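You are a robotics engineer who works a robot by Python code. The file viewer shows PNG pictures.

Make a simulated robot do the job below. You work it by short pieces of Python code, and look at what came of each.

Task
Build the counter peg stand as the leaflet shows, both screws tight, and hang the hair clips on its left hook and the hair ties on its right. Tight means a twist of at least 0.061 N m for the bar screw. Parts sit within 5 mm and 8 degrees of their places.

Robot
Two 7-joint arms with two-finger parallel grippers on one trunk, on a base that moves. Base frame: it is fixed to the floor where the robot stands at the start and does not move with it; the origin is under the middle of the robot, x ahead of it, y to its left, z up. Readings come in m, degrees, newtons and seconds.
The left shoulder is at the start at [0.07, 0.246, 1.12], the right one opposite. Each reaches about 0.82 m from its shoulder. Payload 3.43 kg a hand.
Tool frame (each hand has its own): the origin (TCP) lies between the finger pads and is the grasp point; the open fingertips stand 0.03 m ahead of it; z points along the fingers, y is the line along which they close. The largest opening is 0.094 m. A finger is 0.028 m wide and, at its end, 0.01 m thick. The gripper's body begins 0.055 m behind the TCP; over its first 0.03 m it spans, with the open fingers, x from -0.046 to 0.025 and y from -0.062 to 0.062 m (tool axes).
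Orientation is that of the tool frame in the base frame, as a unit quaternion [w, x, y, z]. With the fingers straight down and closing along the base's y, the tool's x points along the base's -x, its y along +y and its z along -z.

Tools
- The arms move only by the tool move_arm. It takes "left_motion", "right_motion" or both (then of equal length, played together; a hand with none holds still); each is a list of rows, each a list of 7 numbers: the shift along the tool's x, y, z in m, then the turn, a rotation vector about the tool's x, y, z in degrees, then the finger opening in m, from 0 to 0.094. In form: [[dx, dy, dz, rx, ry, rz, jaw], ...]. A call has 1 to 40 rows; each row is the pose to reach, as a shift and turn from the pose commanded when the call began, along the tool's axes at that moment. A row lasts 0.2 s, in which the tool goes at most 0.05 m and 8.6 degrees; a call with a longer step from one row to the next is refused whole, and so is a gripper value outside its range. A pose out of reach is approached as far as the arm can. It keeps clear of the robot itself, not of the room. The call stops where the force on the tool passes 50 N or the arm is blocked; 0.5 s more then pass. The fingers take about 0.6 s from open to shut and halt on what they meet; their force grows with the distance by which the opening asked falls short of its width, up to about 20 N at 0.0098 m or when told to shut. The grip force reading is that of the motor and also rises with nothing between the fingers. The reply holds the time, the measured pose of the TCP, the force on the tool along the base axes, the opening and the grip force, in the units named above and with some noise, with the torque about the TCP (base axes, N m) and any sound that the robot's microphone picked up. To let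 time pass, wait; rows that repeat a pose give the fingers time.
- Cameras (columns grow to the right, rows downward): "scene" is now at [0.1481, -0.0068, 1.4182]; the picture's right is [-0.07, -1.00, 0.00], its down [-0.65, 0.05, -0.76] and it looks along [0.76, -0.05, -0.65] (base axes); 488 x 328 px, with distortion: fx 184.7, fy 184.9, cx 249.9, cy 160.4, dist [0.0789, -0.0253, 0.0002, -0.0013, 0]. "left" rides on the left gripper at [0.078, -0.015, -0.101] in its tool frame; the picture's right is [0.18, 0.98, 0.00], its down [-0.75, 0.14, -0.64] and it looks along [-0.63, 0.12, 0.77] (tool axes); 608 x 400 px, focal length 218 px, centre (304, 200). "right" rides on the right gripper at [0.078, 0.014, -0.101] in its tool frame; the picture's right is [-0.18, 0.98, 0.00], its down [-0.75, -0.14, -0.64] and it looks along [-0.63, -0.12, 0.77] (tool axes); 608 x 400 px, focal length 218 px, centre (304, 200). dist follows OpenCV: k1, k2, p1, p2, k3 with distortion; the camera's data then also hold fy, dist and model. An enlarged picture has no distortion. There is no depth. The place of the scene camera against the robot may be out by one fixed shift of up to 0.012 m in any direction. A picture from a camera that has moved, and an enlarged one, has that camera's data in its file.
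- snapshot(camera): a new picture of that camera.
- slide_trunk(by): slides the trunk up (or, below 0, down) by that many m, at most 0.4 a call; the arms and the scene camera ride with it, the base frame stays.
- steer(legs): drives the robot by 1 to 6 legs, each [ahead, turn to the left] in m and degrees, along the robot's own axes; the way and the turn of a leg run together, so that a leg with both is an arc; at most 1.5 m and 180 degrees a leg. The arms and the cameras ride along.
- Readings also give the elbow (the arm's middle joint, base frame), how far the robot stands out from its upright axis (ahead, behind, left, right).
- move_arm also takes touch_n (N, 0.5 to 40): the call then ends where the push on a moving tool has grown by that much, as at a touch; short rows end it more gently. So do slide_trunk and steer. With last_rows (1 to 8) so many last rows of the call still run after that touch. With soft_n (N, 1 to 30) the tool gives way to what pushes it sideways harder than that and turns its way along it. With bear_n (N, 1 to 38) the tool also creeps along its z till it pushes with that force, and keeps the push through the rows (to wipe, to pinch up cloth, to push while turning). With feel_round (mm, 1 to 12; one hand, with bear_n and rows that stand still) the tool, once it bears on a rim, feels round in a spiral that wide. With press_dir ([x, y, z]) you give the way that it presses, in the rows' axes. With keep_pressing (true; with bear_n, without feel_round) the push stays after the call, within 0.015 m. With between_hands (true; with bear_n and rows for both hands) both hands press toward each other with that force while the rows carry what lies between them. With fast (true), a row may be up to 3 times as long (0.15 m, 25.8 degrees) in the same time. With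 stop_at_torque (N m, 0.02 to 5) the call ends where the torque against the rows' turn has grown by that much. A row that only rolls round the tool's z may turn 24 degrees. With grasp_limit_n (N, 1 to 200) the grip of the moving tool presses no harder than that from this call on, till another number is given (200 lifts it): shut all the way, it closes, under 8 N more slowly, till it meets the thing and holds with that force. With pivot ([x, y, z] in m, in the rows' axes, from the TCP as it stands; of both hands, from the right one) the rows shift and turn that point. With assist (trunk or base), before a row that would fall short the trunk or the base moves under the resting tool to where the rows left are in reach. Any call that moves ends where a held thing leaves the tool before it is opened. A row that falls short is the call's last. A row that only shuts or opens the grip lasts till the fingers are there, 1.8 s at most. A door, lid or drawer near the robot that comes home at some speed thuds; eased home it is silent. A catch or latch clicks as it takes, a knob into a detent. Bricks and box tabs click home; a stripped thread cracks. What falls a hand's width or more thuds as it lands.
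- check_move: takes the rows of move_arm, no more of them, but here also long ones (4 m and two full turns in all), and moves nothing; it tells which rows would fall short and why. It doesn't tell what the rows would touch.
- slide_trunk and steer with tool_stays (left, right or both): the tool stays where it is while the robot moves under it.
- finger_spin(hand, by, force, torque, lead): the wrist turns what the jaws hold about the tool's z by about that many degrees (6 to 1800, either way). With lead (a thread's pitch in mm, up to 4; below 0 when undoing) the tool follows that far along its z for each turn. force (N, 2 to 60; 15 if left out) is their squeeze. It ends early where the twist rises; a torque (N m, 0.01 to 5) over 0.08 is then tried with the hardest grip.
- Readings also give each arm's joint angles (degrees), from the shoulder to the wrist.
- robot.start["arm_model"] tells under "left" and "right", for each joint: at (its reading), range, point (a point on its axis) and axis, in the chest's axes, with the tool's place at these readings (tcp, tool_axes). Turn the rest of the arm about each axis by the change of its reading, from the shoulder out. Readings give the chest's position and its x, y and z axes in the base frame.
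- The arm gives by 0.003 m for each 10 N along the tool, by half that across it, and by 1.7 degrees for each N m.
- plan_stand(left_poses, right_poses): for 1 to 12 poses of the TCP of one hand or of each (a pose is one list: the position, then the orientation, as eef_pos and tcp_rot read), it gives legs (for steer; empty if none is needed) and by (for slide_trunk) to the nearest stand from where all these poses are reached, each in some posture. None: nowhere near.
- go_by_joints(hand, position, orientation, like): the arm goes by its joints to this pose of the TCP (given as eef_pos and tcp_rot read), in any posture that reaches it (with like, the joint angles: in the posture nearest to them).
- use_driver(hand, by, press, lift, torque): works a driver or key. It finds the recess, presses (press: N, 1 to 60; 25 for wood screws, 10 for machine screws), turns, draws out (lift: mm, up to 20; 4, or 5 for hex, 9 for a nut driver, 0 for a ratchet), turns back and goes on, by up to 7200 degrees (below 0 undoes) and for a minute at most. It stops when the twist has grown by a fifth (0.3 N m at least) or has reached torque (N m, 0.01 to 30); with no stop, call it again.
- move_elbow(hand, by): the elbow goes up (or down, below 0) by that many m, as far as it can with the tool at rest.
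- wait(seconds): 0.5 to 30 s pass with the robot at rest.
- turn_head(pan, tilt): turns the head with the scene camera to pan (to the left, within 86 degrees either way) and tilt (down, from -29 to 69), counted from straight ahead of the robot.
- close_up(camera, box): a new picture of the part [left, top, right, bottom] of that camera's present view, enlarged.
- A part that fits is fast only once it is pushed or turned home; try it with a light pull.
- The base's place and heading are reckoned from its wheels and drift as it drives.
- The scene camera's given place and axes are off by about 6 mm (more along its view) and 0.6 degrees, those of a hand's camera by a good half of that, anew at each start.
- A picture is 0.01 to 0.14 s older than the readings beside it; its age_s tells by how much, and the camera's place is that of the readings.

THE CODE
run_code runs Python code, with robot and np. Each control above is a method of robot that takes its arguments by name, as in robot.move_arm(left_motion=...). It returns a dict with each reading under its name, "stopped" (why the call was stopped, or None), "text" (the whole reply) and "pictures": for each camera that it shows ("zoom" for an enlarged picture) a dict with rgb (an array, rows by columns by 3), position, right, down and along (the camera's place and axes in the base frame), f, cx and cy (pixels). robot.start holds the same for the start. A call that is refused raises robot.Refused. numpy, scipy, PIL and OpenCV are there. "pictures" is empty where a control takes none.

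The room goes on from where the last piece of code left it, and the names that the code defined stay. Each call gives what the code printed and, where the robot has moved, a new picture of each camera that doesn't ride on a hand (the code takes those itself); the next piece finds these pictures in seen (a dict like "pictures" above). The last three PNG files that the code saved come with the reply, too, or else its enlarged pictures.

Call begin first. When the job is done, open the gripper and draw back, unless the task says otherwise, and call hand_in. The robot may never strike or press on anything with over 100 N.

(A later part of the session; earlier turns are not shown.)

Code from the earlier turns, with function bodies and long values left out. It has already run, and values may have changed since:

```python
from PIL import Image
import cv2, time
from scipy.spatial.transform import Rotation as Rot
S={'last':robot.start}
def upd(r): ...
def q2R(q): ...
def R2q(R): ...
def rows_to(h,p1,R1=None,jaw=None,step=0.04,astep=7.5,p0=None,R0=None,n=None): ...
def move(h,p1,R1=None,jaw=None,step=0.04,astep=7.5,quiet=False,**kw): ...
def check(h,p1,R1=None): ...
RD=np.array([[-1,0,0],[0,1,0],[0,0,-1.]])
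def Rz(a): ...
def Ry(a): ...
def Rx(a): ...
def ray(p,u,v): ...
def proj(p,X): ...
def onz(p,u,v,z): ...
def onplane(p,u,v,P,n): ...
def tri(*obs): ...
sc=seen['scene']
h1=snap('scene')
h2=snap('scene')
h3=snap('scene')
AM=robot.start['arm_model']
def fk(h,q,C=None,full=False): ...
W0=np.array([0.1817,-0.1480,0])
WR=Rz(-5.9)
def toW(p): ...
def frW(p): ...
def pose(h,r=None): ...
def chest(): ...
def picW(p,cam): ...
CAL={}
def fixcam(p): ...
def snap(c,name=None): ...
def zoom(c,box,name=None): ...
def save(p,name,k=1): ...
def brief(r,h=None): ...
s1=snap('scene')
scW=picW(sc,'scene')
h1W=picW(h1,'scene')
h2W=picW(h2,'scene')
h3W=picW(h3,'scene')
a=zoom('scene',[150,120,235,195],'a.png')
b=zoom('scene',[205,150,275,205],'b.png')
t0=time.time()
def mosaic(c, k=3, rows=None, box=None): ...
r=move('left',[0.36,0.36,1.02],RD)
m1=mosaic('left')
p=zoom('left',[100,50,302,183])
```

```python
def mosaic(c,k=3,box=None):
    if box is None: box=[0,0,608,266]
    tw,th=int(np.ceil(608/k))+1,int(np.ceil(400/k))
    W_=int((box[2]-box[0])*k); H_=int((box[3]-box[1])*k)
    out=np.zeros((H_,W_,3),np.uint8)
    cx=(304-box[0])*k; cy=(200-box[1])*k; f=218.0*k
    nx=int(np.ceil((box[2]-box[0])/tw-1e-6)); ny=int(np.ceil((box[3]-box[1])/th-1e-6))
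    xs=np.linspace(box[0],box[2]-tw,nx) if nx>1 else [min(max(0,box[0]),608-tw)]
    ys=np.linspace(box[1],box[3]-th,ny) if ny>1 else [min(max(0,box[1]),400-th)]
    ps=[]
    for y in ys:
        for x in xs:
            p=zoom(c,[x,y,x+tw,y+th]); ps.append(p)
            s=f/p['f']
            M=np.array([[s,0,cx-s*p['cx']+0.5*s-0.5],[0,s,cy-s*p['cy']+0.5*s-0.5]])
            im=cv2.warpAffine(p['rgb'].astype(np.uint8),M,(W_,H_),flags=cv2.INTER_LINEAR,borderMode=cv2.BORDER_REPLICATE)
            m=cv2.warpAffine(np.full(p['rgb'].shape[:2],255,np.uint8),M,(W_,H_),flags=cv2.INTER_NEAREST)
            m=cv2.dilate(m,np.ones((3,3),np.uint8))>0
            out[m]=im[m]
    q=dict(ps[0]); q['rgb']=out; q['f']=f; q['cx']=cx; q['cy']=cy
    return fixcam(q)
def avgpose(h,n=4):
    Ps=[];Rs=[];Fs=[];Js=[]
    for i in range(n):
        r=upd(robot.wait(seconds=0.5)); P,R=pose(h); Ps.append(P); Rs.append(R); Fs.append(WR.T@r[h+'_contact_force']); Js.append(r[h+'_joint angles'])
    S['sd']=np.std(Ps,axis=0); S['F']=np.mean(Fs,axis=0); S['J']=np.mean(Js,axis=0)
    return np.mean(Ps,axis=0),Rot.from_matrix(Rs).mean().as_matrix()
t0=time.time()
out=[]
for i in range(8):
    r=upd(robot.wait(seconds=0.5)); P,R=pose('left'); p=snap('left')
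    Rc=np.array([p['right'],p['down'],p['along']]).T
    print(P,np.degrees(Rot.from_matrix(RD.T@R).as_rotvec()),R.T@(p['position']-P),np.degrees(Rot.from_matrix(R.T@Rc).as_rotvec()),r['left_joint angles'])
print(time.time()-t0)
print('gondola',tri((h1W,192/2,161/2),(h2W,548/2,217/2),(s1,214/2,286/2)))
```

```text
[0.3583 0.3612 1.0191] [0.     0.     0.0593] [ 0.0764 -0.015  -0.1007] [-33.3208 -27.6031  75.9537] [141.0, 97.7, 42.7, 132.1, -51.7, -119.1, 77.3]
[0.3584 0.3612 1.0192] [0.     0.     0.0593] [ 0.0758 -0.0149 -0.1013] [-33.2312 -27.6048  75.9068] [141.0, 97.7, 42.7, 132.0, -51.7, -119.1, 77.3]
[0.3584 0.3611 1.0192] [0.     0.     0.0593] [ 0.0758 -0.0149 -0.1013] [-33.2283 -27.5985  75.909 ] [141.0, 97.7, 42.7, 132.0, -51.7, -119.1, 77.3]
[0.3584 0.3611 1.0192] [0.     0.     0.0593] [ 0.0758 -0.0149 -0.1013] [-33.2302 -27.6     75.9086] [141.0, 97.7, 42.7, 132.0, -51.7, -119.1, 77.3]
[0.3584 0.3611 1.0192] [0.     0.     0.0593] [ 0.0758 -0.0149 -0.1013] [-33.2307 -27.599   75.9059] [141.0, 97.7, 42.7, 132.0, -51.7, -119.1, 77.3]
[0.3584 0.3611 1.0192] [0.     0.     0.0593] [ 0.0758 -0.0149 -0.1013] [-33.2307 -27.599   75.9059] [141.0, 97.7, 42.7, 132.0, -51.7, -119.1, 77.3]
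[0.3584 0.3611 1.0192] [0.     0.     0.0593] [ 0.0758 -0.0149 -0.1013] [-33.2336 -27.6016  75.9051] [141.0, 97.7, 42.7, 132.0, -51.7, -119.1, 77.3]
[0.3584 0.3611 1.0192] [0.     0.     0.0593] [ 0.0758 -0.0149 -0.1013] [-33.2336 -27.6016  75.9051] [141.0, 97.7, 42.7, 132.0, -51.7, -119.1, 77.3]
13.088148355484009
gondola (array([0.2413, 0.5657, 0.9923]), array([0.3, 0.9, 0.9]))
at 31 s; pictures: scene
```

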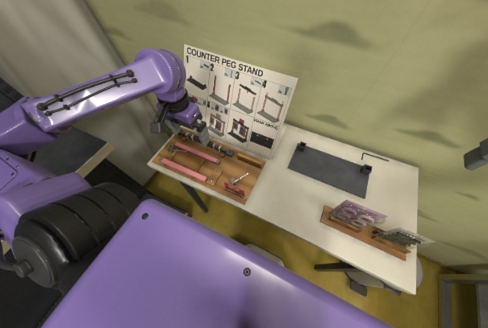

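```python
def campose(h):
    p=snap(h); raw=p['raw']; return raw['position'],np.array([raw['right'],raw['down'],raw['along']]).T
c0,Rc0=campose('left'); P0,R0=pose('left')
for d in [[0,0,-0.01],[0,-0.01,0],[0,0,0],[0.01,0,0],[-0.01,0,0],[0,0.01,0],[0,0,0.01],[0,0,0]]:
    r=upd(robot.move_arm(left_motion=[[*d,0,0,0,0.094]]))
    c,Rc=campose('left'); P,R=pose('left'); Pf,Rf=fk('left',r['left_joint angles'])
    print(d,'tcp',(P-P0)*1000,'cam',(c-c0)*1000,'rot',np.degrees(Rot.from_matrix(Rc@Rc0.T).as_rotvec()),'fk',(Pf-P0)*1000)
```

```text
[0, 0, -0.01] tcp [ 0.6277 -0.2367  9.5   ] cam [-1.2245  0.1751 10.3   ] rot [ 0.0177  0.0374 -0.0177] fk [ 0.2353 -0.9812 11.2024]
[0, -0.01, 0] tcp [  0.0057 -10.7564  10.4   ] cam [ -1.9837 -10.962    8.8   ] rot [ 0.0409 -0.0516  0.0527] fk [ -0.9269 -11.9782  10.8144]
[0, 0, 0] tcp [  0.2252 -10.9348   8.5   ] cam [-0.8928 -9.8439  9.1   ] rot [ 0.0119 -0.0374  0.0539] fk [ -1.0794 -11.3097  10.6411]
[0.01, 0, 0] tcp [-9.0733 -9.4829  9.8   ] cam [-10.5517 -10.7415  10.    ] rot [ 0.0502 -0.1183  0.0644] fk [ -9.6124 -11.3478  12.1324]
[-0.01, 0, 0] tcp [  0.6231 -10.8937  10.    ] cam [ -0.9409 -10.3516   9.9   ] rot [0.065  0.083  0.0056] fk [  0.1457 -11.7598  11.019 ]
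[0, 0.01, 0] tcp [-0.7719 -1.2862  9.5   ] cam [-2.8435 -0.696  10.4   ] rot [ 0.0032 -0.0594  0.0068] fk [-0.8472 -2.2401 11.3108]
[0, 0, 0.01] tcp [-1.2006 -1.0289  0.3   ] cam [-2.9944 -0.2089 -1.    ] rot [ 0.0213 -0.0133  0.0563] fk [-2.0069 -2.1202  0.6274]
[0, 0, 0] tcp [-1.2692 -1.3376  0.3   ] cam [-3.063  -0.5176 -1.    ] rot [ 0.0392 -0.0107  0.0408] fk [-2.0427 -2.0841  0.7353]
at 36 s; pictures: scene
```

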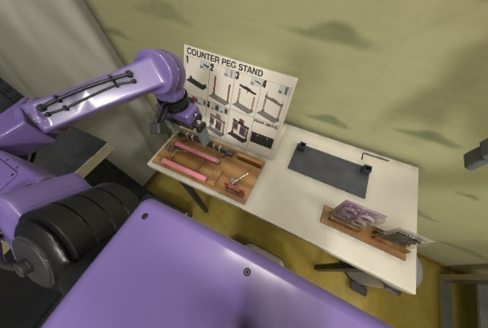

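```python
def ori(yaw=0,pitch=0,roll=0):
    # fingers down, then pitched forward, yawed to the left; roll about the tool's own z
    return Rz(yaw)@Ry(-pitch)@RD@Rz(roll)
def elbow(h): return toW(S['last'][h+'_elbow'])
VL=[]
def view(h,P,R,lst,k=2,box=[0,0,608,266]):
    t=check(h,P,R)
    if 'every row' not in t: print('skip',P,t); return None
    r=move(h,P,R,quiet=True)
    if r['stopped']: return None
    m=mosaic(h,k,box); m['tcp']=pose(h); m['J']=r[h+'_joint angles']; m['fk']=fk(h,m['J']); lst.append(m)
    print(np.round(pose(h)[0],3),'elbow',np.round(elbow(h),2),np.round(m['J']))
    return m
r=upd(robot.slide_trunk(by=0.04))
for P,R in [([0.42,0.32,1.06],ori(0,30,0)),([0.44,0.20,1.06],ori(35,35,0)),([0.44,0.16,1.02],ori(50,45,45)),([0.43,0.28,1.06],ori(10,45,90))]:
    m=view('left',P,R,VL,k=2,box=[0,0,608,200])
im=np.vstack([v['rgb'] for v in VL]); Image.fromarray(im).save('a.png')
```

```text
[0.418 0.319 1.058] elbow [0.07 0.54 1.2 ] [139. 100.  39. 142. -93. -88.  74.]
[0.44  0.201 1.061] elbow [0.26 0.41 1.39] [133.  40.  45. 134. -81. -90. 152.]
[0.441 0.16  1.023] elbow [0.32 0.3  1.38] [ 124.   15.   46.  123.  -71. -102.  138.]
skip [0.43, 0.28, 1.06] left hand would fall short: row 8, 9, 10, 11 (row 8: joint 4 at its end (1 is at the shoulder); short by 0.01 m and 6.0 degrees; the last pose is in reach with the trunk moved by -0.2 m; with assist the robot looks for a place from which the rows are in reach)
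at 41 s; pictures: scene, a.png
```

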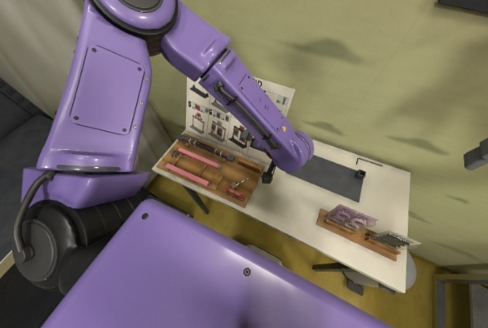

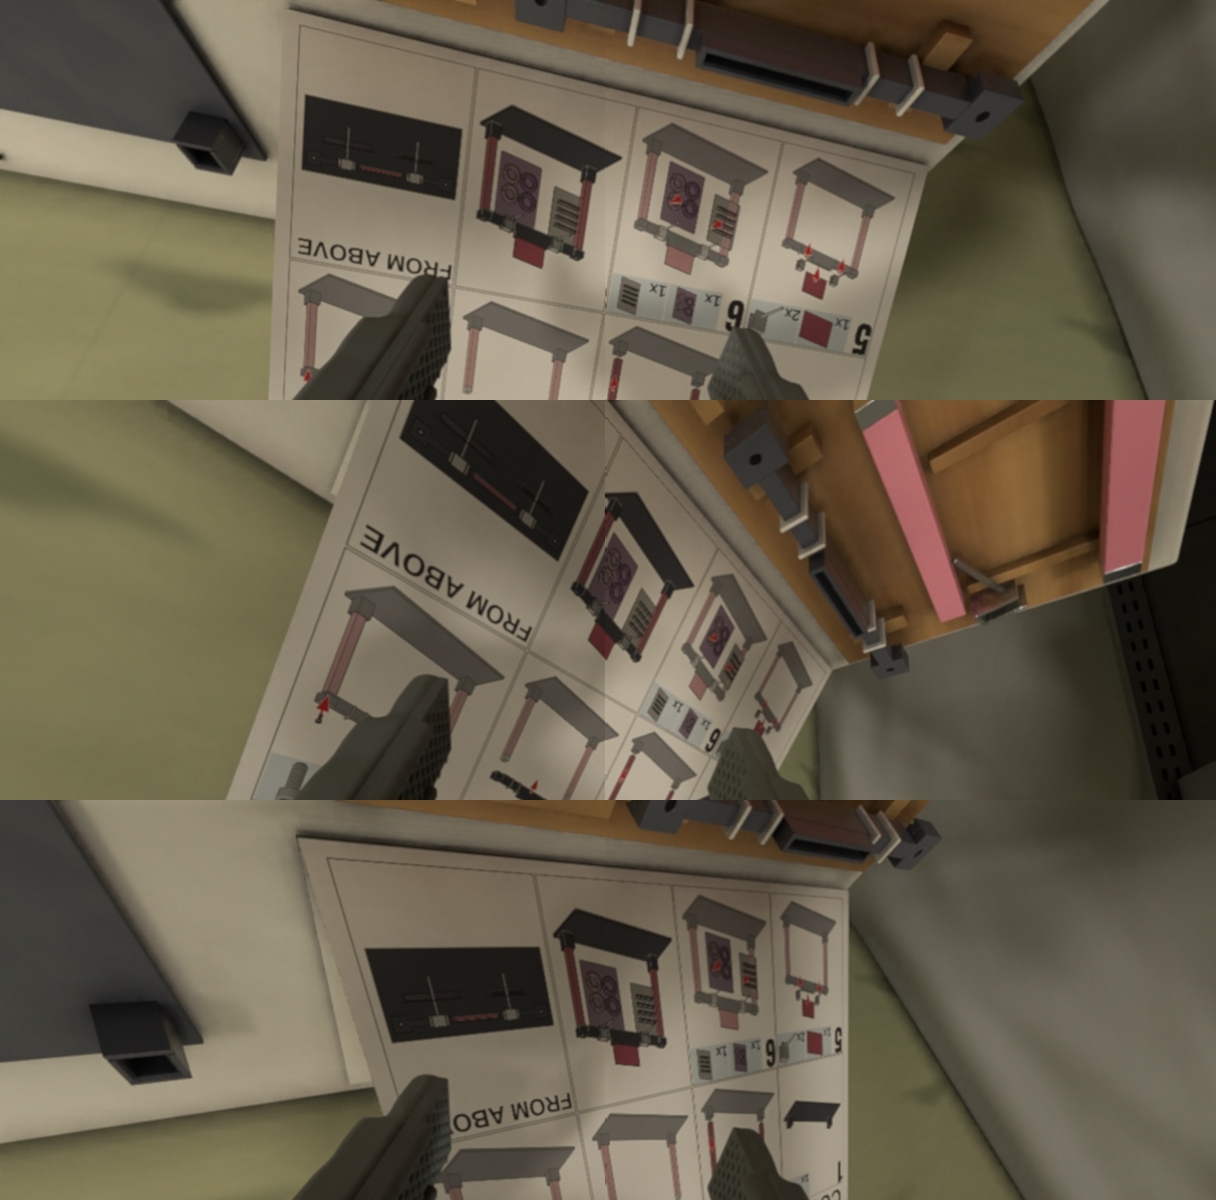

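```python
n0=len(VL)
for P,R in [([0.45,0.15,1.04],ori(45,50,100)),([0.46,0.15,1.05],ori(45,60,150)),([0.47,0.15,1.03],ori(50,65,200)),([0.47,0.20,1.05],ori(30,55,250)),([0.48,0.25,1.08],ori(15,45,180))]:
    m=view('left',P,R,VL,k=2,box=[0,0,608,200])
im=np.vstack([v['rgb'] for v in VL[n0:]]); Image.fromarray(im).resize((im.shape[1]//2,im.shape[0]//2)).save('a.png')
```

```text
[0.448 0.15  1.039] elbow [0.32 0.31 1.37] [ 121.   17.   50.  124.  -74. -111.   84.]
[0.461 0.15  1.048] elbow [0.33 0.3  1.36] [ 118.   14.   50.  121.  -71. -124.   43.]
[0.469 0.149 1.031] elbow [0.35 0.27 1.33] [ 111.   10.   50.  114.  -66. -135.    2.]
[0.471 0.2   1.049] elbow [0.29 0.43 1.29] [ 109.   43.   57.  134. -100. -120.  -85.]
[0.479 0.251 1.081] elbow [0.19 0.51 1.27] [ 106.   70.   68.  138. -110.  -93.  -61.]
at 52 s; pictures: scene, a.png
```

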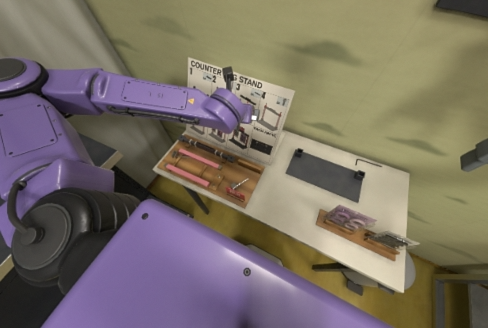

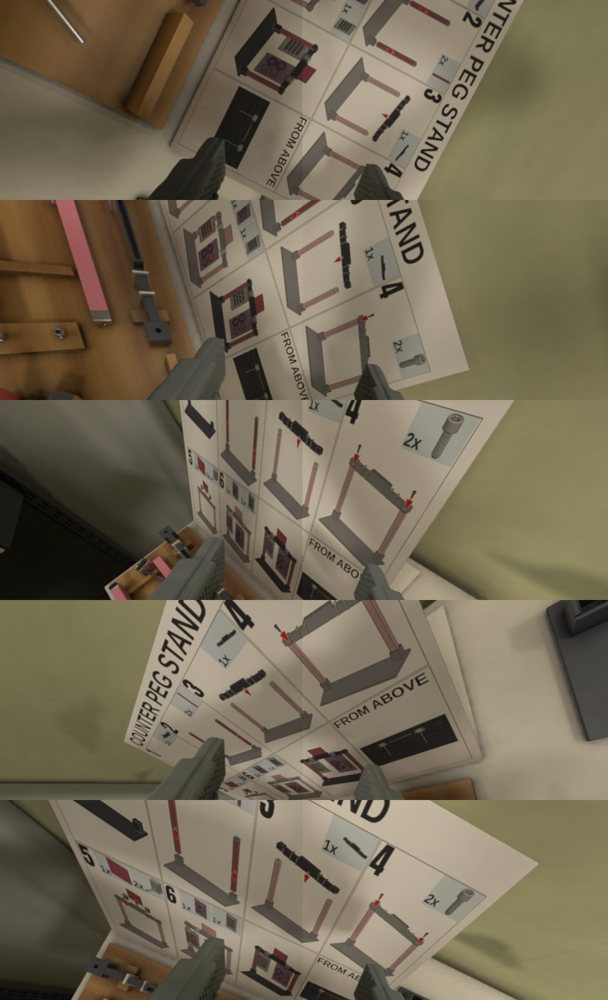

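```python
from scipy.optimize import least_squares
LO=np.array([0.505,0.55,0.815]); LE1=np.array([0,-1.,0]); LE2=np.array([0.455,0,0.89]); LE2/=np.linalg.norm(LE2)
def projN(p,X):
    d=X-p['position']; z=d@p['along']; zz=np.where(z>1e-3,z,1e-3)
    return np.stack([p['cx']+p['f']*(d@p['right'])/zz,p['cy']+p['f']*(d@p['down'])/zz],-1),z
def rectify(p,O,E1,E2,w,h,res):
    # picture of the plane: columns along E1, rows along E2
    a,b=np.meshgrid((np.arange(int(round(w/res)))+.5)*res,(np.arange(int(round(h/res)))+.5)*res)
    X=np.array(O)+a[...,None]*np.array(E1)+b[...,None]*np.array(E2)
    uv,z=projN(p,X); uv[z<0.01]=-100
    im=cv2.remap(p['rgb'].astype(np.uint8),(uv[...,0]-.5).astype(np.float32),(uv[...,1]-.5).astype(np.float32),cv2.INTER_LINEAR)
    ok=(uv[...,0]>3)&(uv[...,1]>3)&(uv[...,0]<p['rgb'].shape[1]-3)&(uv[...,1]<p['rgb'].shape[0]-3)
    return im,ok
sift=cv2.SIFT_create(contrastThreshold=0.02)
def feats(p):
    res=0.0005; O=LO+0.34*LE2
    im,ok=rectify(p,O,LE1,-LE2,0.46,0.34,res)
    g=cv2.cvtColor(im,cv2.COLOR_RGB2GRAY)
    kp,de=sift.detectAndCompute(g,cv2.erode(ok.astype(np.uint8)*255,np.ones((9,9),np.uint8)))
    xy=np.array([k.pt for k in kp])+0.5-0.25
    X=O+xy[:,:1]*res*LE1-xy[:,1:]*res*LE2
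    p['ft']=(xy*res,de,projN(p,X)[0]); return im
def pairs(V):
    out=[]; bf=cv2.BFMatcher()
    for i in range(len(V)):
        for j in range(i):
            a,b=V[i]['ft'],V[j]['ft']
            ms=[m[0] for m in bf.knnMatch(a[1],b[1],k=2) if m[0].distance<0.8*m[1].distance and np.linalg.norm(a[0][m[0].queryIdx]-b[0][m[0].trainIdx])<0.04]
            if len(ms)<15: continue
            ia=np.array([m.queryIdx for m in ms]); ib=np.array([m.trainIdx for m in ms])
            H,inl=cv2.findHomography(a[0][ia]*1000,b[0][ib]*1000,cv2.RANSAC,0.6)
            if H is None: continue
            inl=inl.ravel()>0
            if inl.sum()<15: continue
            sel=np.where(inl)[0]; sel=sel[np.random.RandomState(0).permutation(len(sel))[:40]]
            out.append((i,j,a[2][ia[sel]],b[2][ib[sel]]))
    return out
def calib(V,PR):
    cams=sorted(set(v['cam'] for v in V)); nc=len(cams)
    raws=[(v['raw']['position'],Rot.from_matrix(np.array([v['raw'][k] for k in['right','down','along']]).T).as_matrix()) for v in V]
    n0=np.cross(LE1,LE2)
    def unpack(x):
        cs=[]
        for k,v in enumerate(V):
            c=x[3+6*cams.index(v['cam']):][:6]*1e-3; e=x[3+6*nc+6*k:][:6]*1e-3
            t,Rc=raws[k]
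            cs.append((t+Rc@c[:3]+e[:3],Rc@Rot.from_rotvec(c[3:]+e[3:]).as_matrix()))
        n=n0+x[0]*1e-3*LE1+x[1]*1e-3*LE2; n/=np.linalg.norm(n)
        return cs,n,LO+0.2*LE1+0.15*LE2+x[2]*1e-3*n0
    def f(x):
        cs,n,P=unpack(x); rs=[]
        def hit(k,uv):
            v=V[k]; d=np.c_[(uv[:,0]-v['cx'])/v['f'],(uv[:,1]-v['cy'])/v['f'],np.ones(len(uv))]@cs[k][1].T
            return cs[k][0]+d*(((P-cs[k][0])@n)/(d@n))[:,None]
        for i,j,a,b in PR:
            D=hit(i,a)-hit(j,b); rs+= [D@LE1/0.0004,D@LE2/0.0004]
        e=x[3+6*nc:].reshape(-1,6); rs+=[(e[:,:3]/0.6).ravel(),(e[:,3:]/1.2).ravel()]
        c=x[3:3+6*nc].reshape(-1,6); rs+=[(c[:,:3]/4).ravel(),(c[:,3:]/7).ravel()]
        return np.concatenate(rs)
    s=least_squares(f,np.zeros(3+6*nc+6*len(V)),loss='soft_l1',f_scale=2.5)
    cov=np.linalg.inv(s.jac.T@s.jac); sd=np.sqrt(np.diag(cov))
    print('rms',np.sqrt(np.mean(s.fun**2)),'plane',unpack(s.x)[1:])
    for i,c in enumerate(cams): print(c,s.x[3+6*i:][:6],'sd',sd[3+6*i:][:6])
    print(np.round(s.x[3+6*nc:].reshape(-1,6),1))
    return {c:s.x[3+6*i:][:6]*1e-3 for i,c in enumerate(cams)},s
V=VL+[m1]
ims=[feats(v) for v in V]
PR=pairs(V); print([(i,j,len(a)) for i,j,a,b in PR])
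cal,s=calib(V,PR)
```

```text
[(1, 0, 40), (2, 0, 40), (2, 1, 40), (3, 0, 40), (3, 1, 40), (3, 2, 40), (4, 0, 40), (4, 1, 40), (4, 2, 40), (4, 3, 40), (5, 0, 40), (5, 1, 40), (5, 2, 40), (5, 3, 40), (5, 4, 40), (6, 0, 40), (6, 1, 40), (6, 2, 40), (6, 3, 40), (6, 4, 40), (6, 5, 40), (7, 0, 40), (7, 1, 40), (7, 2, 40), (7, 3, 40), (7, 4, 40), (7, 5, 40), (7, 6, 40), (8, 0, 40), (8, 1, 35), (8, 2, 30), (8, 3, 24), (8, 4, 26), (8, 7, 15)]
rms 0.4545587857018031 plane (array([-0.8653,  0.0047,  0.5013]), array([0.5617, 0.35  , 0.9545]))
left [ 4.6716 -2.5146 -1.6571 -5.5733  8.7467  3.7525] sd [0.2745 0.5145 1.1619 0.5541 0.9428 1.549 ]
[[-0.4 -0.2  1.2 -0.4 -1.1 -0. ]
 [-0.8 -0.2 -0.5  1.   1.1 -0.6]
 [ 0.6  0.2  0.4 -0.5 -0.8  1.3]
 [-0.2 -0.   0.8  0.1  1.1  1.8]
 [-0.8  1.2 -0.  -0.3  0.8 -0.3]
 [-0.4 -0.1 -0.6  0.4 -1.1  0.3]
 [ 0.7 -0.1 -0.5 -0.3  0.7  0.5]
 [ 0.5 -0.3 -0.1  0.1  0.2 -0.8]
 [ 0.8 -0.3 -0.2 -0.2 -0.7 -2.1]]
at 52 s; pictures: none, as the robot has not moved
```

```python
CAL.update(cal); m1=fixcam(m1)
for v in VL: fixcam(v)
TL=[]
m2=view('left',[0.40,0.44,0.97],ori(0,12,180),TL,k=3,box=[0,0,608,266])
if m2: save(m2,'a.png')
m3=view('left',[0.40,0.24,0.97],ori(0,12,180),TL,k=3,box=[0,0,608,266])
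if m3: save(m3,'b.png')
```

```text
[0.399 0.441 0.971] elbow [0.04 0.54 1.22] [ 104.  101.   62.  121.  -82.  -80. -134.]
[0.402 0.241 0.971] elbow [0.19 0.51 1.26] [102.  70.  60. 133. -88. -82. -90.]
at 56 s; pictures: scene, a.png, b.png
```

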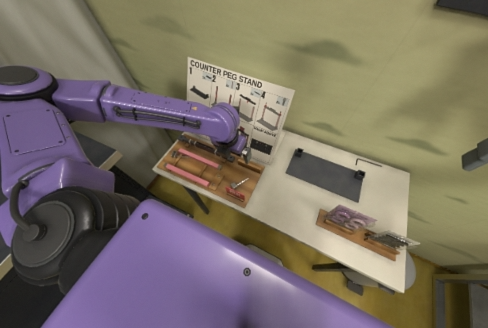

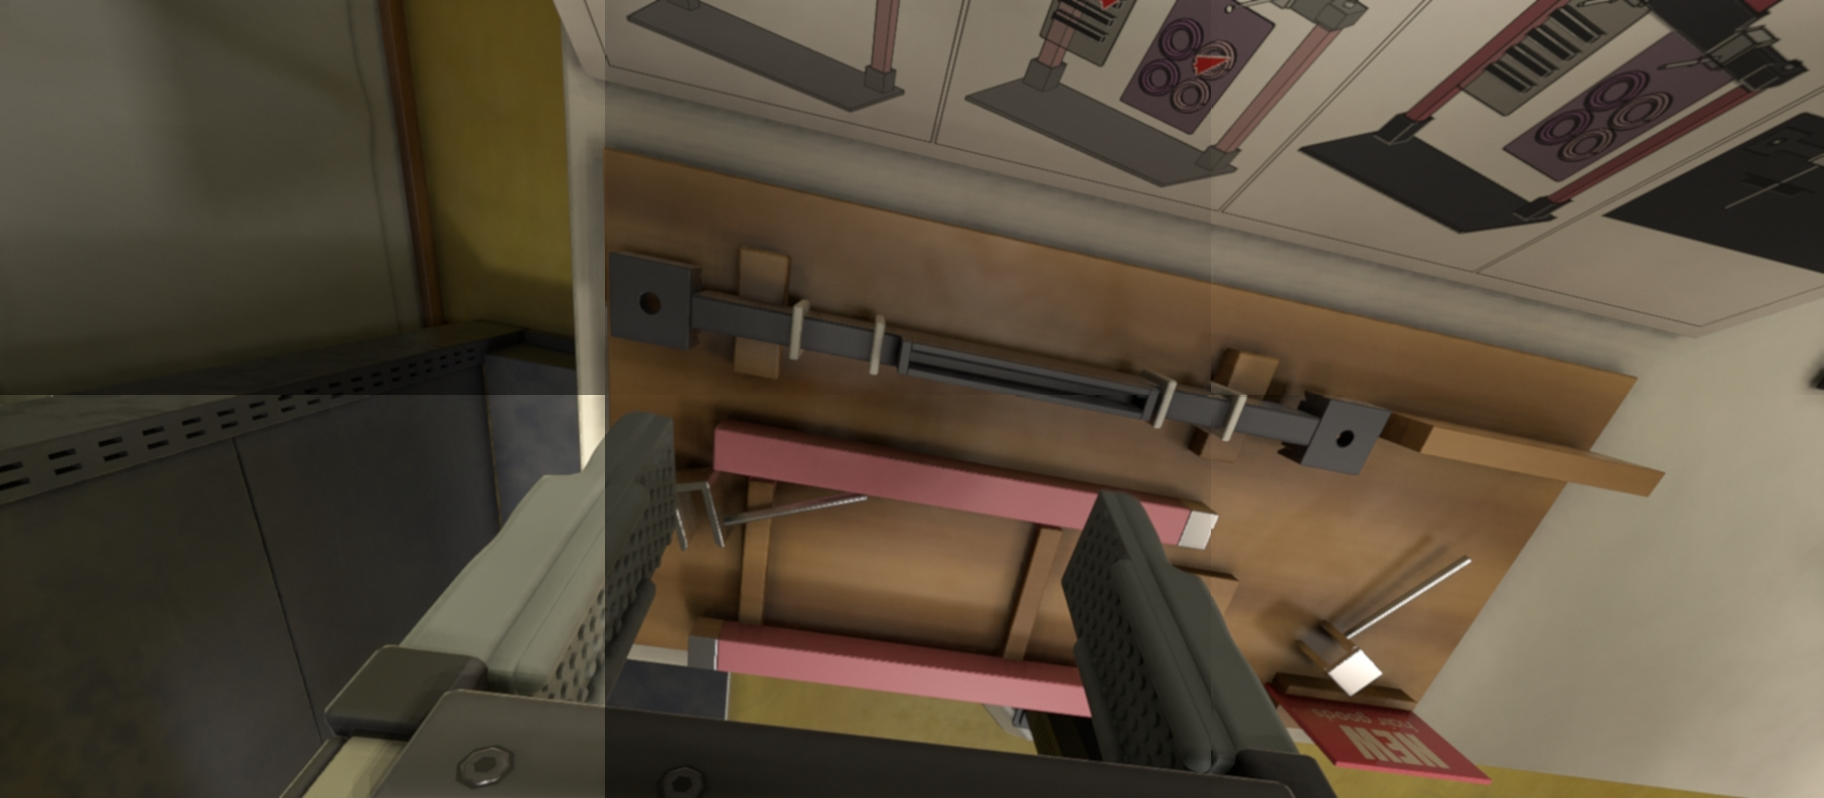

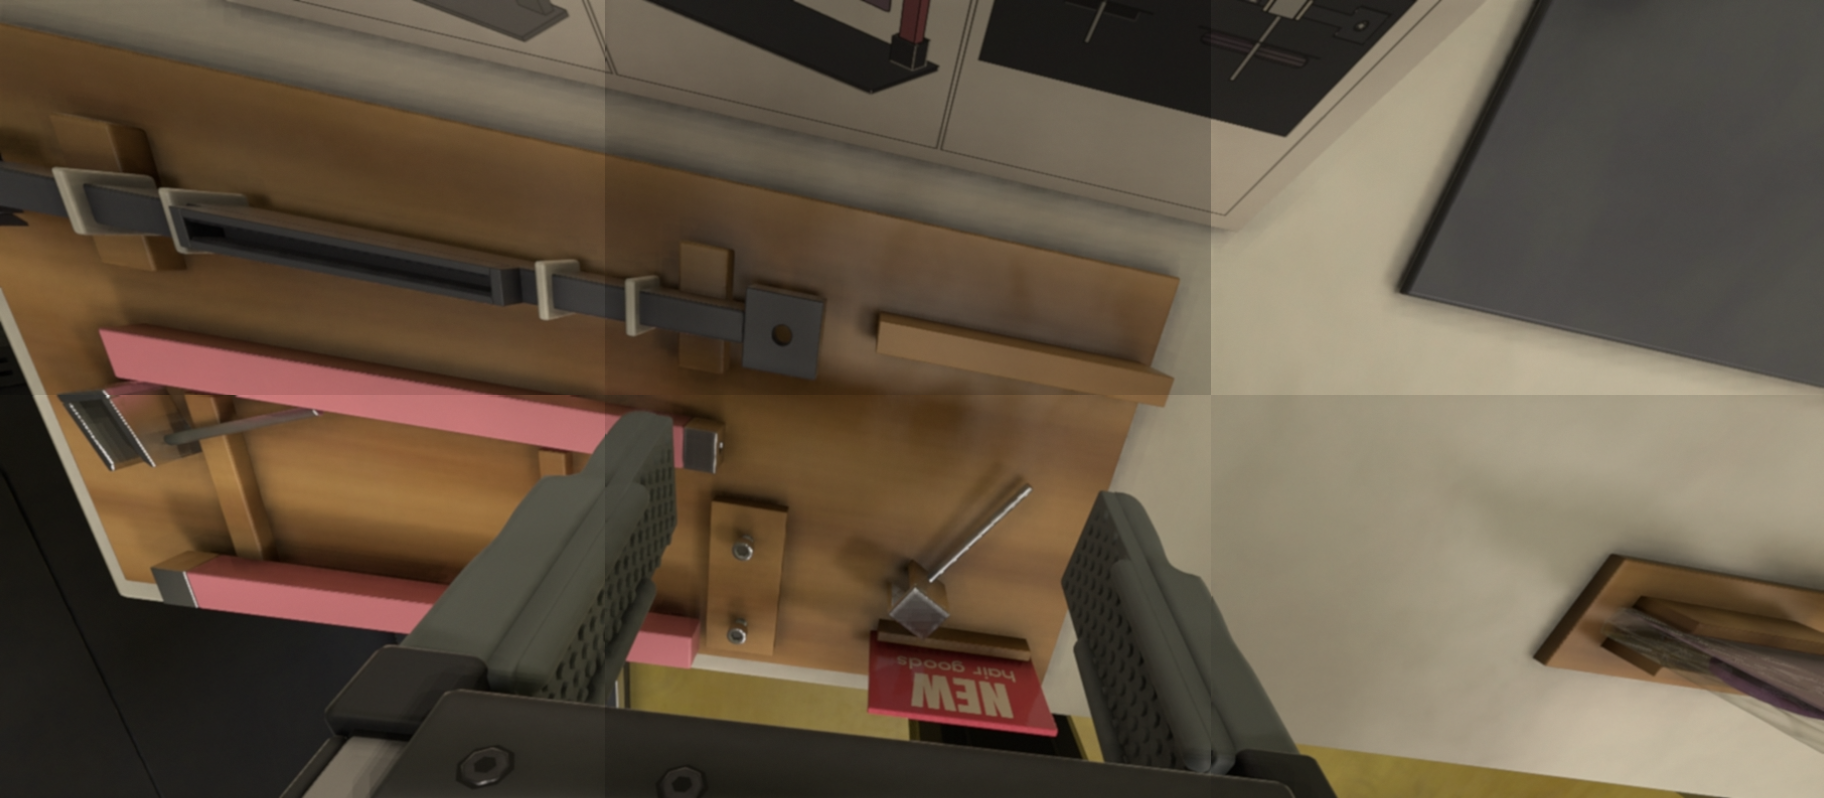

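```python
T={'barL':[(m1,1186,543),(m2,650,302)],
'barR':[(m2,1345,438),(m3,782,334)],
'scrF':[(m1,707,239),(m3,743,549)],'scrN':[(m1,705,107),(m3,737,634)],
'fpRn':[(m1,741,324),(m2,1208,549),(m3,715,473)],'fpRf':[(m1,739,362),(m2,1217,514),(m3,718,431)],
'fpLn':[(m1,1193,408),(m2,714,470),(m3,116,376)],'fpLf':[(m1,1179,443),(m2,716,428),(m3,100,329)],
'npLn':[(m1,1323,202),(m3,162,603)],'npLf':[(m1,1299,248),(m2,689,635),(m3,153,568)],
'npRn':[(m1,757,62),(m3,692,668)],'npRf':[(m1,757,122),(m3,696,633)],
'trayBR':[(m2,1637,378),(m3,1179,279)],'trayFL':[(m1,1394,186),(m3,127,581)],
'hook1tip':[(m1,434,298),(m2,1469,561),(m3,1029,488)],'hook1root':[(m2,1348,636),(m3,931,579)],
'hook2tip':[(m1,1069,377),(m2,866,498),(m3,317,412)],'hook2root':[(m1,1204,356),(m2,726,523),(m3,170,438)],
'railBR':[(m1,352,404),(m2,1648,496),(m3,1165,406)],'railBRf':[(m1,359,422),(m2,1665,473),(m3,1173,378)],
'railL':[(m2,1421,451),(m3,878,352)],
'signTL':[(m1,462,76),(m3,868,709)],'signTR':[(m1,155,5),(m2,1490,780),(m3,1056,731)],
'plateFL':[(m1,232,436),(m3,1402,292)],
}
X={}
for k,o in T.items():
    X[k],res=tri(*o); print(k,X[k],res)
```

```text
barL [0.4324 0.5164 0.8632] [0.3 0.3]
barR [0.4305 0.2779 0.8624] [0.2 0.2]
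scrF [0.346  0.2883 0.8451] [0.3 0.3]
scrN [0.306  0.2884 0.8452] [0.4 0.4]
fpRn [0.3754 0.3003 0.8451] [1.  1.  0.3]
fpRf [0.3908 0.3004 0.8435] [0.3 0.6 0.3]
fpLn [0.3757 0.4994 0.8432] [0.5 0.2 0.6]
fpLf [0.3916 0.4992 0.844 ] [0.6 0.  0.6]
npLn [0.2922 0.5037 0.8535] [0.1 0.1]
npLf [0.3068 0.5044 0.8518] [0.5 0.4 0.6]
npRn [0.2905 0.3056 0.8515] [0.1 0.1]
npRf [0.3062 0.3053 0.8481] [0.4 0.4]
trayBR [0.4688 0.1451 0.8295] [0. 0.]
trayFL [0.2835 0.5409 0.8292] [0.3 0.3]
hook1tip [0.388  0.1811 0.8423] [0.3 0.3 0.6]
hook1root [0.3416 0.211  0.8378] [0.3 0.3]
hook2tip [0.373  0.4411 0.8395] [0.3 0.5 0.2]
hook2root [0.3539 0.4946 0.8391] [0.4 0.8 0.8]
railBR [0.4299 0.1487 0.8622] [0.3 0.4 0.3]
railBRf [0.4388 0.1484 0.8615] [0.8 0.8 0.9]
railL [0.4307 0.2474 0.8623] [0.1 0.1]
signTL [0.307  0.2318 0.8866] [0.2 0.2]
signTR [0.3063 0.157  0.8862] [0.5 0.4 0.5]
plateFL [0.4793 0.0583 0.8249] [0.6 0.6]
at 56 s; pictures: none, as the robot has not moved
```

```python
r=move('left',[0.38,0.40,1.05],ori(0,12,180))
VR=[]
for P,R in [([0.44,-0.08,1.12],ori(20,20,-60)),([0.46,0.10,1.04],ori(50,40,0)),([0.46,0.12,1.04],ori(40,45,-70)),([0.46,0.12,1.05],ori(50,60,-140))]:
    m=view('right',P,R,VR,k=2,box=[0,0,608,200])
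if VR: 
    im=np.vstack([v['rgb'] for v in VR]); Image.fromarray(im).resize((im.shape[1]//2,im.shape[0]//2)).save('a.png')
```

```text
left pos [0.3782 0.4021 1.0464] x [0.979 0.002 0.205] z [ 0.205 -0.001 -0.979] F [-0.2 -0.5  0.2] M [-0.    0.01  0.02] w 0.0938 g 0.1 J [ 113.  105.   66.  132.  -71.  -99. -121.]
skip [0.44, -0.08, 1.12] right hand would fall short: row 1, 2, 3, 4, 5, 6, 7, 8, 9, 10, 11, 12 (row 1: joint 7 at its end (1 is at the shoulder); short by 0.008 m and 3.0 degrees; another posture of the arm reaches the last pose; with assist the robot looks for a place from which the rows are in reach)
[0.46  0.104 1.038] elbow [ 0.35 -0.29  1.33] [ 110.   14.   62.  110.   50.   43. -125.]
[0.459 0.118 1.043] elbow [ 0.31 -0.21  1.41] [ 128.   -3.   49.  111.   38.   36. -149.]
[0.461 0.121 1.05 ] elbow [ 0.28 -0.16  1.43] [ 137.  -13.   37.  116.  -17.   41. -167.]
at 65 s; pictures: scene, a.png
```

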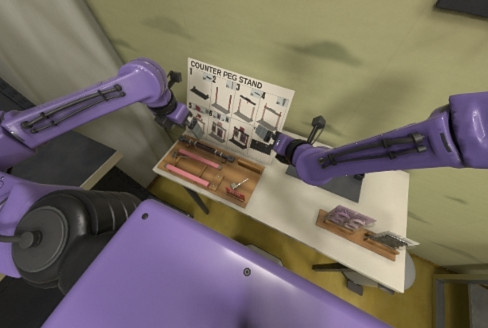

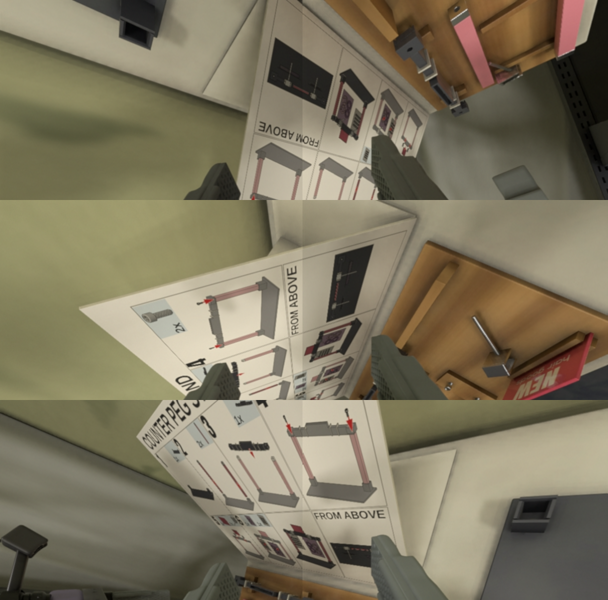

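```python
def _rot(a,t):
    K=np.array([[0,-a[2],a[1]],[a[2],0,-a[0]],[-a[1],a[0],0]]); return np.eye(3)+np.sin(t)*K+(1-np.cos(t))*K@K
AMn={h:dict(ax=[np.array(a)/np.linalg.norm(a) for a in AM[h]['axis']],pt=np.array(AM[h]['point']),at=np.array(AM[h]['at']),rg=np.array(AM[h]['range']),tcp=np.array(AM[h]['tcp']),Rt=Rot.from_matrix(np.array(AM[h]['tool_axes']).T).as_matrix()) for h in AM}
def fk(h,q,C=None,full=False):
    m=AMn[h]; R=np.eye(3); t=np.zeros(3); pts=[]; axs=[]
    for i in range(7):
        a=m['ax'][i]; p=m['pt'][i]
        pts.append(R@p+t); axs.append(R@a)
        Ri=_rot(a,np.radians(q[i]-m['at'][i])); t=R@(p-Ri@p)+t; R=R@Ri
    c,Rc=C if C else chest()
    P=Rc@(R@m['tcp']+t)+c; Rt=Rc@R@m['Rt']
    if full: return P,Rt,np.array(pts)@Rc.T+c,np.array(axs)@Rc.T
    return P,Rt
def ik(h,P,R,q0,C=None,it=60,cen=0.0):
    C=C or chest(); q=np.array(q0,float); rg=AMn[h]['rg']; mid=rg.mean(1); hr=(rg[:,1]-rg[:,0])/2
    for k in range(it):
        p,Rt,pts,axs=fk(h,q,C,True)
        e=np.r_[np.array(P)-p,0.2*Rot.from_matrix(R@Rt.T).as_rotvec()]
        err=np.linalg.norm(e)
        if err<3e-4 and (cen==0 or k>it//2): break
        J=np.vstack([np.cross(axs,p-pts).T,0.2*axs.T])
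        Jp=J.T@np.linalg.inv(J@J.T+1e-4*np.eye(6))
        dq=np.degrees(Jp@e)
        if cen and k<it//2:
            g=-((q-mid)/hr)**5*cen; dq+=(np.eye(7)-Jp@J)@g
        m=np.abs(dq).max()
        if m>20: dq*=20/m
        q=np.clip(q+dq,rg[:,0],rg[:,1])
    return q,err
def margin(h,q):
    rg=AMn[h]['rg']; return np.minimum(q-rg[:,0],rg[:,1]-q).min()
def postures(h,P,R,C=None,n=24,show=True):
    rs=np.random.RandomState(1); rg=AMn[h]['rg']; out=[]
    for i in range(n):
        q0=np.r_[rs.uniform(20,140),rs.uniform(10,80),rs.uniform(-20,80),90,rs.uniform(-140,140,3)]
        q,e=ik(h,P,R,q0,C,it=80,cen=30)
        if e<1e-3 and not any(np.abs(q-o).max()<25 for o in out): out.append(q)
    out.sort(key=lambda q:-margin(h,q))
    if show:
        for q in out[:6]: print('  ',np.round(q),'m',round(margin(h,q)),'elbow',np.round(fk(h,q,C,True)[2][3],2))
    return out
def goj(h,P,R,like=None):
    kw={} if like is None else {'like':[float(x) for x in like]}
    r=upd(robot.go_by_joints(hand=h,position=[float(x) for x in frW(P)],orientation=[float(x) for x in R2q(WR@R)],**kw)); brief(r,h); return r
n0=len(VR)
for P,R in [([0.45,0.12,1.05],ori(45,45,-50)),([0.45,0.13,1.05],ori(35,40,40)),([0.45,0.14,1.05],ori(40,50,110)),([0.46,0.15,1.06],ori(40,55,180))]:
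    m=view('right',P,R,VR,k=2,box=[0,0,608,200])
V=VL+[m1]+VR
for v in VR: feats(v)
PR=pairs(V); print(len(PR))
cal,s=calib(V,PR)
```

```text
[0.448 0.117 1.052] elbow [ 0.31 -0.22  1.41] [ 127.    0.   51.  113.   39.   34. -136.]
[0.452 0.132 1.048] elbow [ 0.36 -0.26  1.3 ] [103.   8.  71. 107.  36.  67. -76.]
[0.449 0.139 1.05 ] elbow [ 0.36 -0.29  1.2 ] [ 82.  14.  84. 111.  13.  74. -20.]
[0.462 0.151 1.058] elbow [ 0.32 -0.27  1.1 ] [ 59.  12. 102. 110.  -4.  82.  31.]
114
rms 0.46157266800516517 plane (array([-0.866 ,  0.0043,  0.5001]), array([0.5618, 0.35  , 0.9544]))
left [ 4.2457 -3.4866  1.8921 -5.3625  9.0741  3.2595] sd [0.279  0.5207 1.1655 0.5019 0.7947 1.2475]
right [ 3.1888 -2.6886  6.5054  1.1821 -1.6472  2.4659] sd [0.2736 0.6583 1.2024 0.5323 0.96   1.2222]
[[-0.4 -0.7  1.   0.4 -1.   0.4]
 [-1.2 -0.3 -1.2  0.7  1.1 -0.7]
 [ 0.4  0.4  0.1 -0.5 -0.4  1.4]
 [-0.5  0.8  0.7 -0.2  0.9  2. ]
 [-1.   1.5 -0.3 -0.4  0.7 -0.3]
 [-0.4 -0.2 -1.   0.1 -0.8  0. ]
 [ 0.2 -0.7 -1.2 -0.2  0.9  0.3]
 [ 0.  -0.8 -0.5  0.7 -0.1 -0.8]
 [ 2.2 -1.3  0.3 -0.9 -0.9 -2.2]
 [-0.5  0.3  0.5  1.1  0.3  0.8]
 [ 0.5  0.7  0.2  0.4 -0.3  0.8]
 [ 0.4  0.4 -0.2 -0.1 -0.3 -0.6]
 [ 0.1 -0.   1.3 -0.9 -0.7  0.3]
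 [ 0.2  0.3 -0.2 -0.3  0.1 -1.4]
 [-0.4  0.1 -0.2 -0.3  0.1  0.3]
 [ 0.9 -0.5  0.7  0.2  0.7 -0.3]]
at 76 s; pictures: scene, 172_zoom.png, 175_zoom.png, 176_zoom.png
```

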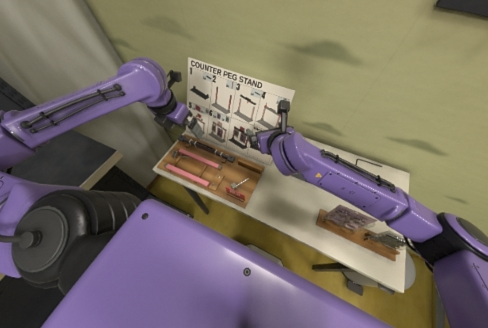

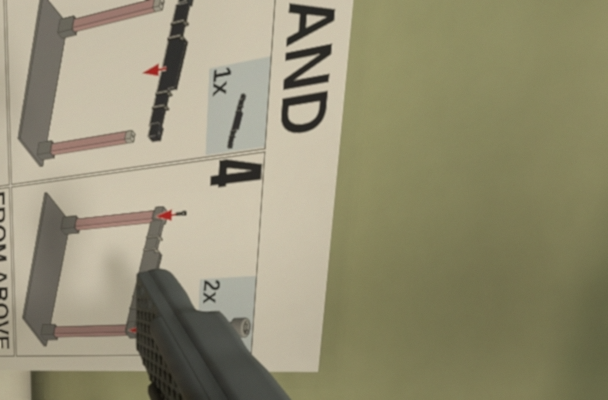

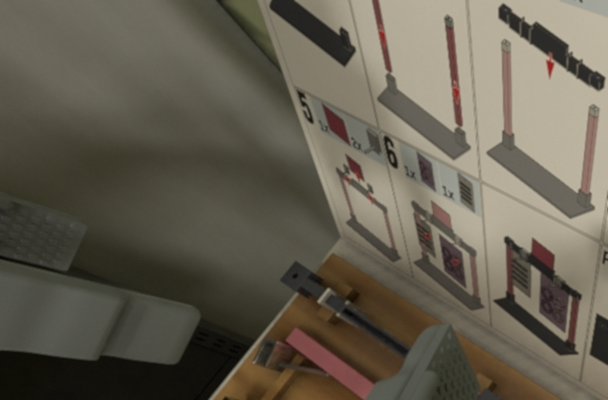

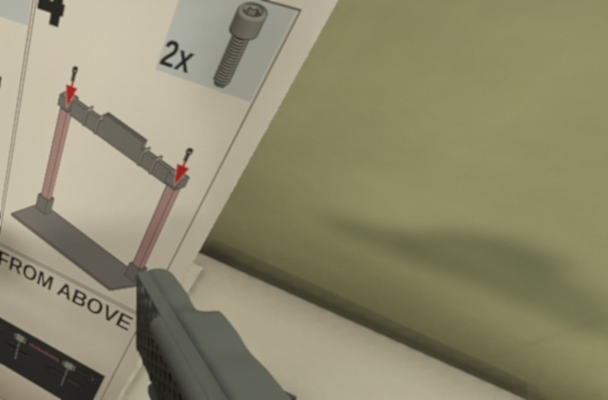

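```python
def calib(V,PR,TP={}):
    cams=sorted(set(v['cam'] for v in V)); nc=len(cams)
    raws=[(v['raw']['position'],Rot.from_matrix(np.array([v['raw'][k] for k in['right','down','along']]).T).as_matrix()) for v in V]
    n0=np.cross(LE1,LE2); idx={id(v):k for k,v in enumerate(V)}
    def unpack(x):
        cs=[]
        for k,v in enumerate(V):
            c=x[3+6*cams.index(v['cam']):][:6]*1e-3; e=x[3+6*nc+6*k:][:6]*1e-3
            t,Rc=raws[k]
            cs.append((t+Rc@c[:3]+e[:3],Rc@Rot.from_rotvec(c[3:]+e[3:]).as_matrix()))
        n=n0+x[0]*1e-3*LE1+x[1]*1e-3*LE2; n/=np.linalg.norm(n)
        return cs,n,LO+0.2*LE1+0.15*LE2+x[2]*1e-3*n0
    def f(x):
        cs,n,P=unpack(x); rs=[]
        def dirs(k,uv):
            v=V[k]; return np.c_[(uv[:,0]-v['cx'])/v['f'],(uv[:,1]-v['cy'])/v['f'],np.ones(len(uv))]@cs[k][1].T
        def hit(k,uv):
            d=dirs(k,uv); return cs[k][0]+d*(((P-cs[k][0])@n)/(d@n))[:,None]
        def pj(k,Xw):
            v=V[k]; c=(Xw-cs[k][0])@cs[k][1]; return np.c_[v['cx']+v['f']*c[:,0]/c[:,2],v['cy']+v['f']*c[:,1]/c[:,2]]
        for i,j,a,b in PR:
            Xw=(hit(i,a)+hit(j,b))/2; rs+=[(pj(i,Xw)-a).ravel()/1.0,(pj(j,Xw)-b).ravel()/1.0]
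        for o in TP.values():
            A=np.zeros((3,3)); bb=np.zeros(3)
            for p,u,v in o:
                k=idx[id(p)]; d=dirs(k,np.array([[u,v]]))[0]; d/=np.linalg.norm(d); M=np.eye(3)-np.outer(d,d); A+=M; bb+=M@cs[k][0]
            Xw=np.linalg.solve(A,bb)[None]
            for p,u,v in o: rs.append((pj(idx[id(p)],Xw)[0]-[u,v])/1.5)
        e=x[3+6*nc:].reshape(-1,6); rs+=[(e[:,:3]/0.6).ravel(),(e[:,3:]/1.2).ravel()]
        c=x[3:3+6*nc].reshape(-1,6); rs+=[(c[:,:3]/4).ravel(),(c[:,3:]/7).ravel()]
        return np.concatenate(rs)
    s=least_squares(f,np.zeros(3+6*nc+6*len(V)),loss='soft_l1',f_scale=2.5,diff_step=None)
    cov=np.linalg.inv(s.jac.T@s.jac); sd=np.sqrt(np.diag(cov))
    print('rms',np.sqrt(np.mean(s.fun**2)),'plane',unpack(s.x)[1:])
    for i,c in enumerate(cams): print(c,s.x[3+6*i:][:6],'sd',sd[3+6*i:][:6])
    print(np.round(s.x[3+6*nc:].reshape(-1,6),1))
    return {c:s.x[3+6*i:][:6]*1e-3 for i,c in enumerate(cams)},s
V=VL+[m1,m2,m3]+VR
for v in V: feats(v)
PR=pairs(V); print(len(PR))
cal,s=calib(V,PR,T)
CAL.update(cal)
for v in V: fixcam(v)
for k,o in T.items():
    X[k],res=tri(*o); print(k,X[k],res)
Image.new('RGB',(8,8)).save('a.png')
```

```text
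117
rms 0.16464819566312397 plane (array([-0.866 ,  0.0046,  0.5001]), array([0.5621, 0.35  , 0.9543]))
left [ 4.7966 -2.458  -2.2065 -4.9893  9.0495  3.6008] sd [0.2331 0.3926 0.6098 0.5989 0.8417 1.2025]
right [ 3.077  -1.2304  2.1793  1.122  -1.8251  2.5934] sd [0.2873 0.4582 0.6777 0.6618 1.0054 1.2689]
[[-0.7  0.1  1.2 -0.2 -0.6  0.3]
 [-0.9 -0.  -0.6  1.1  1.  -0.2]
 [ 0.5  0.1 -0.  -0.7 -0.7  1.1]
 [-0.4 -0.1  0.6 -0.3  0.6  1.7]
 [-1.   1.1 -0.4 -0.1  0.4 -0.2]
 [-0.6  0.1 -0.9 -0.2 -1.1 -0.2]
 [ 0.4  0.3 -0.7  0.   0.9 -0.1]
 [ 0.2  0.2 -0.3  0.3 -0.  -0.6]
 [ 0.   0.1 -0.  -0.1  0.3 -2.1]
 [ 0.1 -0.2 -0.3  0.3 -1.1 -0. ]
 [-0.  -0.4  0.4 -0.2  0.4  0.3]
 [-0.5 -0.3  0.1  0.5  0.6  0.5]
 [ 0.5  0.4 -0.1  0.4 -0.5  0.4]
 [ 0.4  0.3 -0.1  0.4  0.  -0.4]
 [ 0.  -0.2  1.2 -0.9 -0.6  0.5]
 [ 0.5 -0.3 -0.2 -0.4 -0.2 -1.4]
 [ 0.2 -0.4 -0.2 -0.5 -0.1  0.4]
 [ 1.3 -0.7  0.7  0.4  0.8 -0. ]]
barL [0.4324 0.5169 0.8626] [0. 0.]
barR [0.4309 0.2778 0.8629] [0.1 0.1]
scrF [0.3459 0.2882 0.8445] [0.4 0.4]
scrN [0.3056 0.2883 0.8446] [0.5 0.5]
fpRn [0.3754 0.3002 0.8449] [1.3 1.3 0.4]
fpRf [0.3909 0.3003 0.8433] [0.  0.4 0.4]
fpLn [0.3757 0.4997 0.8429] [0.6 0.3 0.8]
fpLf [0.3916 0.4996 0.8438] [0.6 0.4 0.3]
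npLn [0.2918 0.5045 0.8529] [0.2 0.2]
npLf [0.3066 0.5047 0.8515] [0.3 0.1 0.4]
npRn [0.2901 0.3056 0.8509] [0. 0.]
npRf [0.3059 0.3053 0.8476] [0.3 0.3]
trayBR [0.4692 0.145  0.8301] [0.1 0.1]
trayFL [0.2831 0.5418 0.8285] [0.1 0.1]
hook1tip [0.3881 0.1806 0.8421] [0.5 0.5 0.8]
hook1root [0.342  0.2109 0.8382] [0.3 0.3]
hook2tip [0.373  0.4412 0.8393] [0.  0.2 0.2]
hook2root [0.3538 0.4949 0.8388] [0.4 0.7 0.8]
railBR [0.4301 0.1482 0.8619] [0.6 0.7 0.5]
railBRf [0.439  0.1479 0.8613] [1.  1.2 1. ]
railL [0.4311 0.2473 0.8628] [0.1 0.1]
signTL [0.3067 0.2316 0.8863] [0.2 0.2]
signTR [0.3061 0.1564 0.8861] [0.4 0.2 0.6]
plateFL [0.4799 0.057  0.8238] [0.6 0.6]
at 76 s; pictures: a.png
```

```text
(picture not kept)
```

```python
r=upd(robot.move_elbow(hand='right',by=0.15)); brief(r,'right')
TR=[]
n1=view('right',[0.55,0.0,0.98],ori(0,25,180),TR,k=3,box=[100,0,508,266])
n2=view('right',[0.55,-0.2,0.98],ori(0,25,180),TR,k=3,box=[100,0,508,266])
if n1: save(n1,'a.png')
if n2: save(n2,'b.png')
```

```text
right pos [0.46   0.1524 1.0585] x [0.438 0.37  0.819] z [ 0.629  0.525 -0.573] F [ 0.1 -0.7 -0.5] M [-0.02 -0.01  0.01] w 0.0943 g 0.0 J [ 93.  11.  75. 110.  13.  66.  66.]
[ 0.55  -0.001  0.982] elbow [ 0.35 -0.3   1.24] [92. 17. 74. 92. 42. 82. 59.]
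[ 0.551 -0.2    0.98 ] elbow [ 0.27 -0.45  1.25] [ 95.  51.  69. 108.  44.  72.  47.]
at 81 s; pictures: scene, a.png, b.png
```

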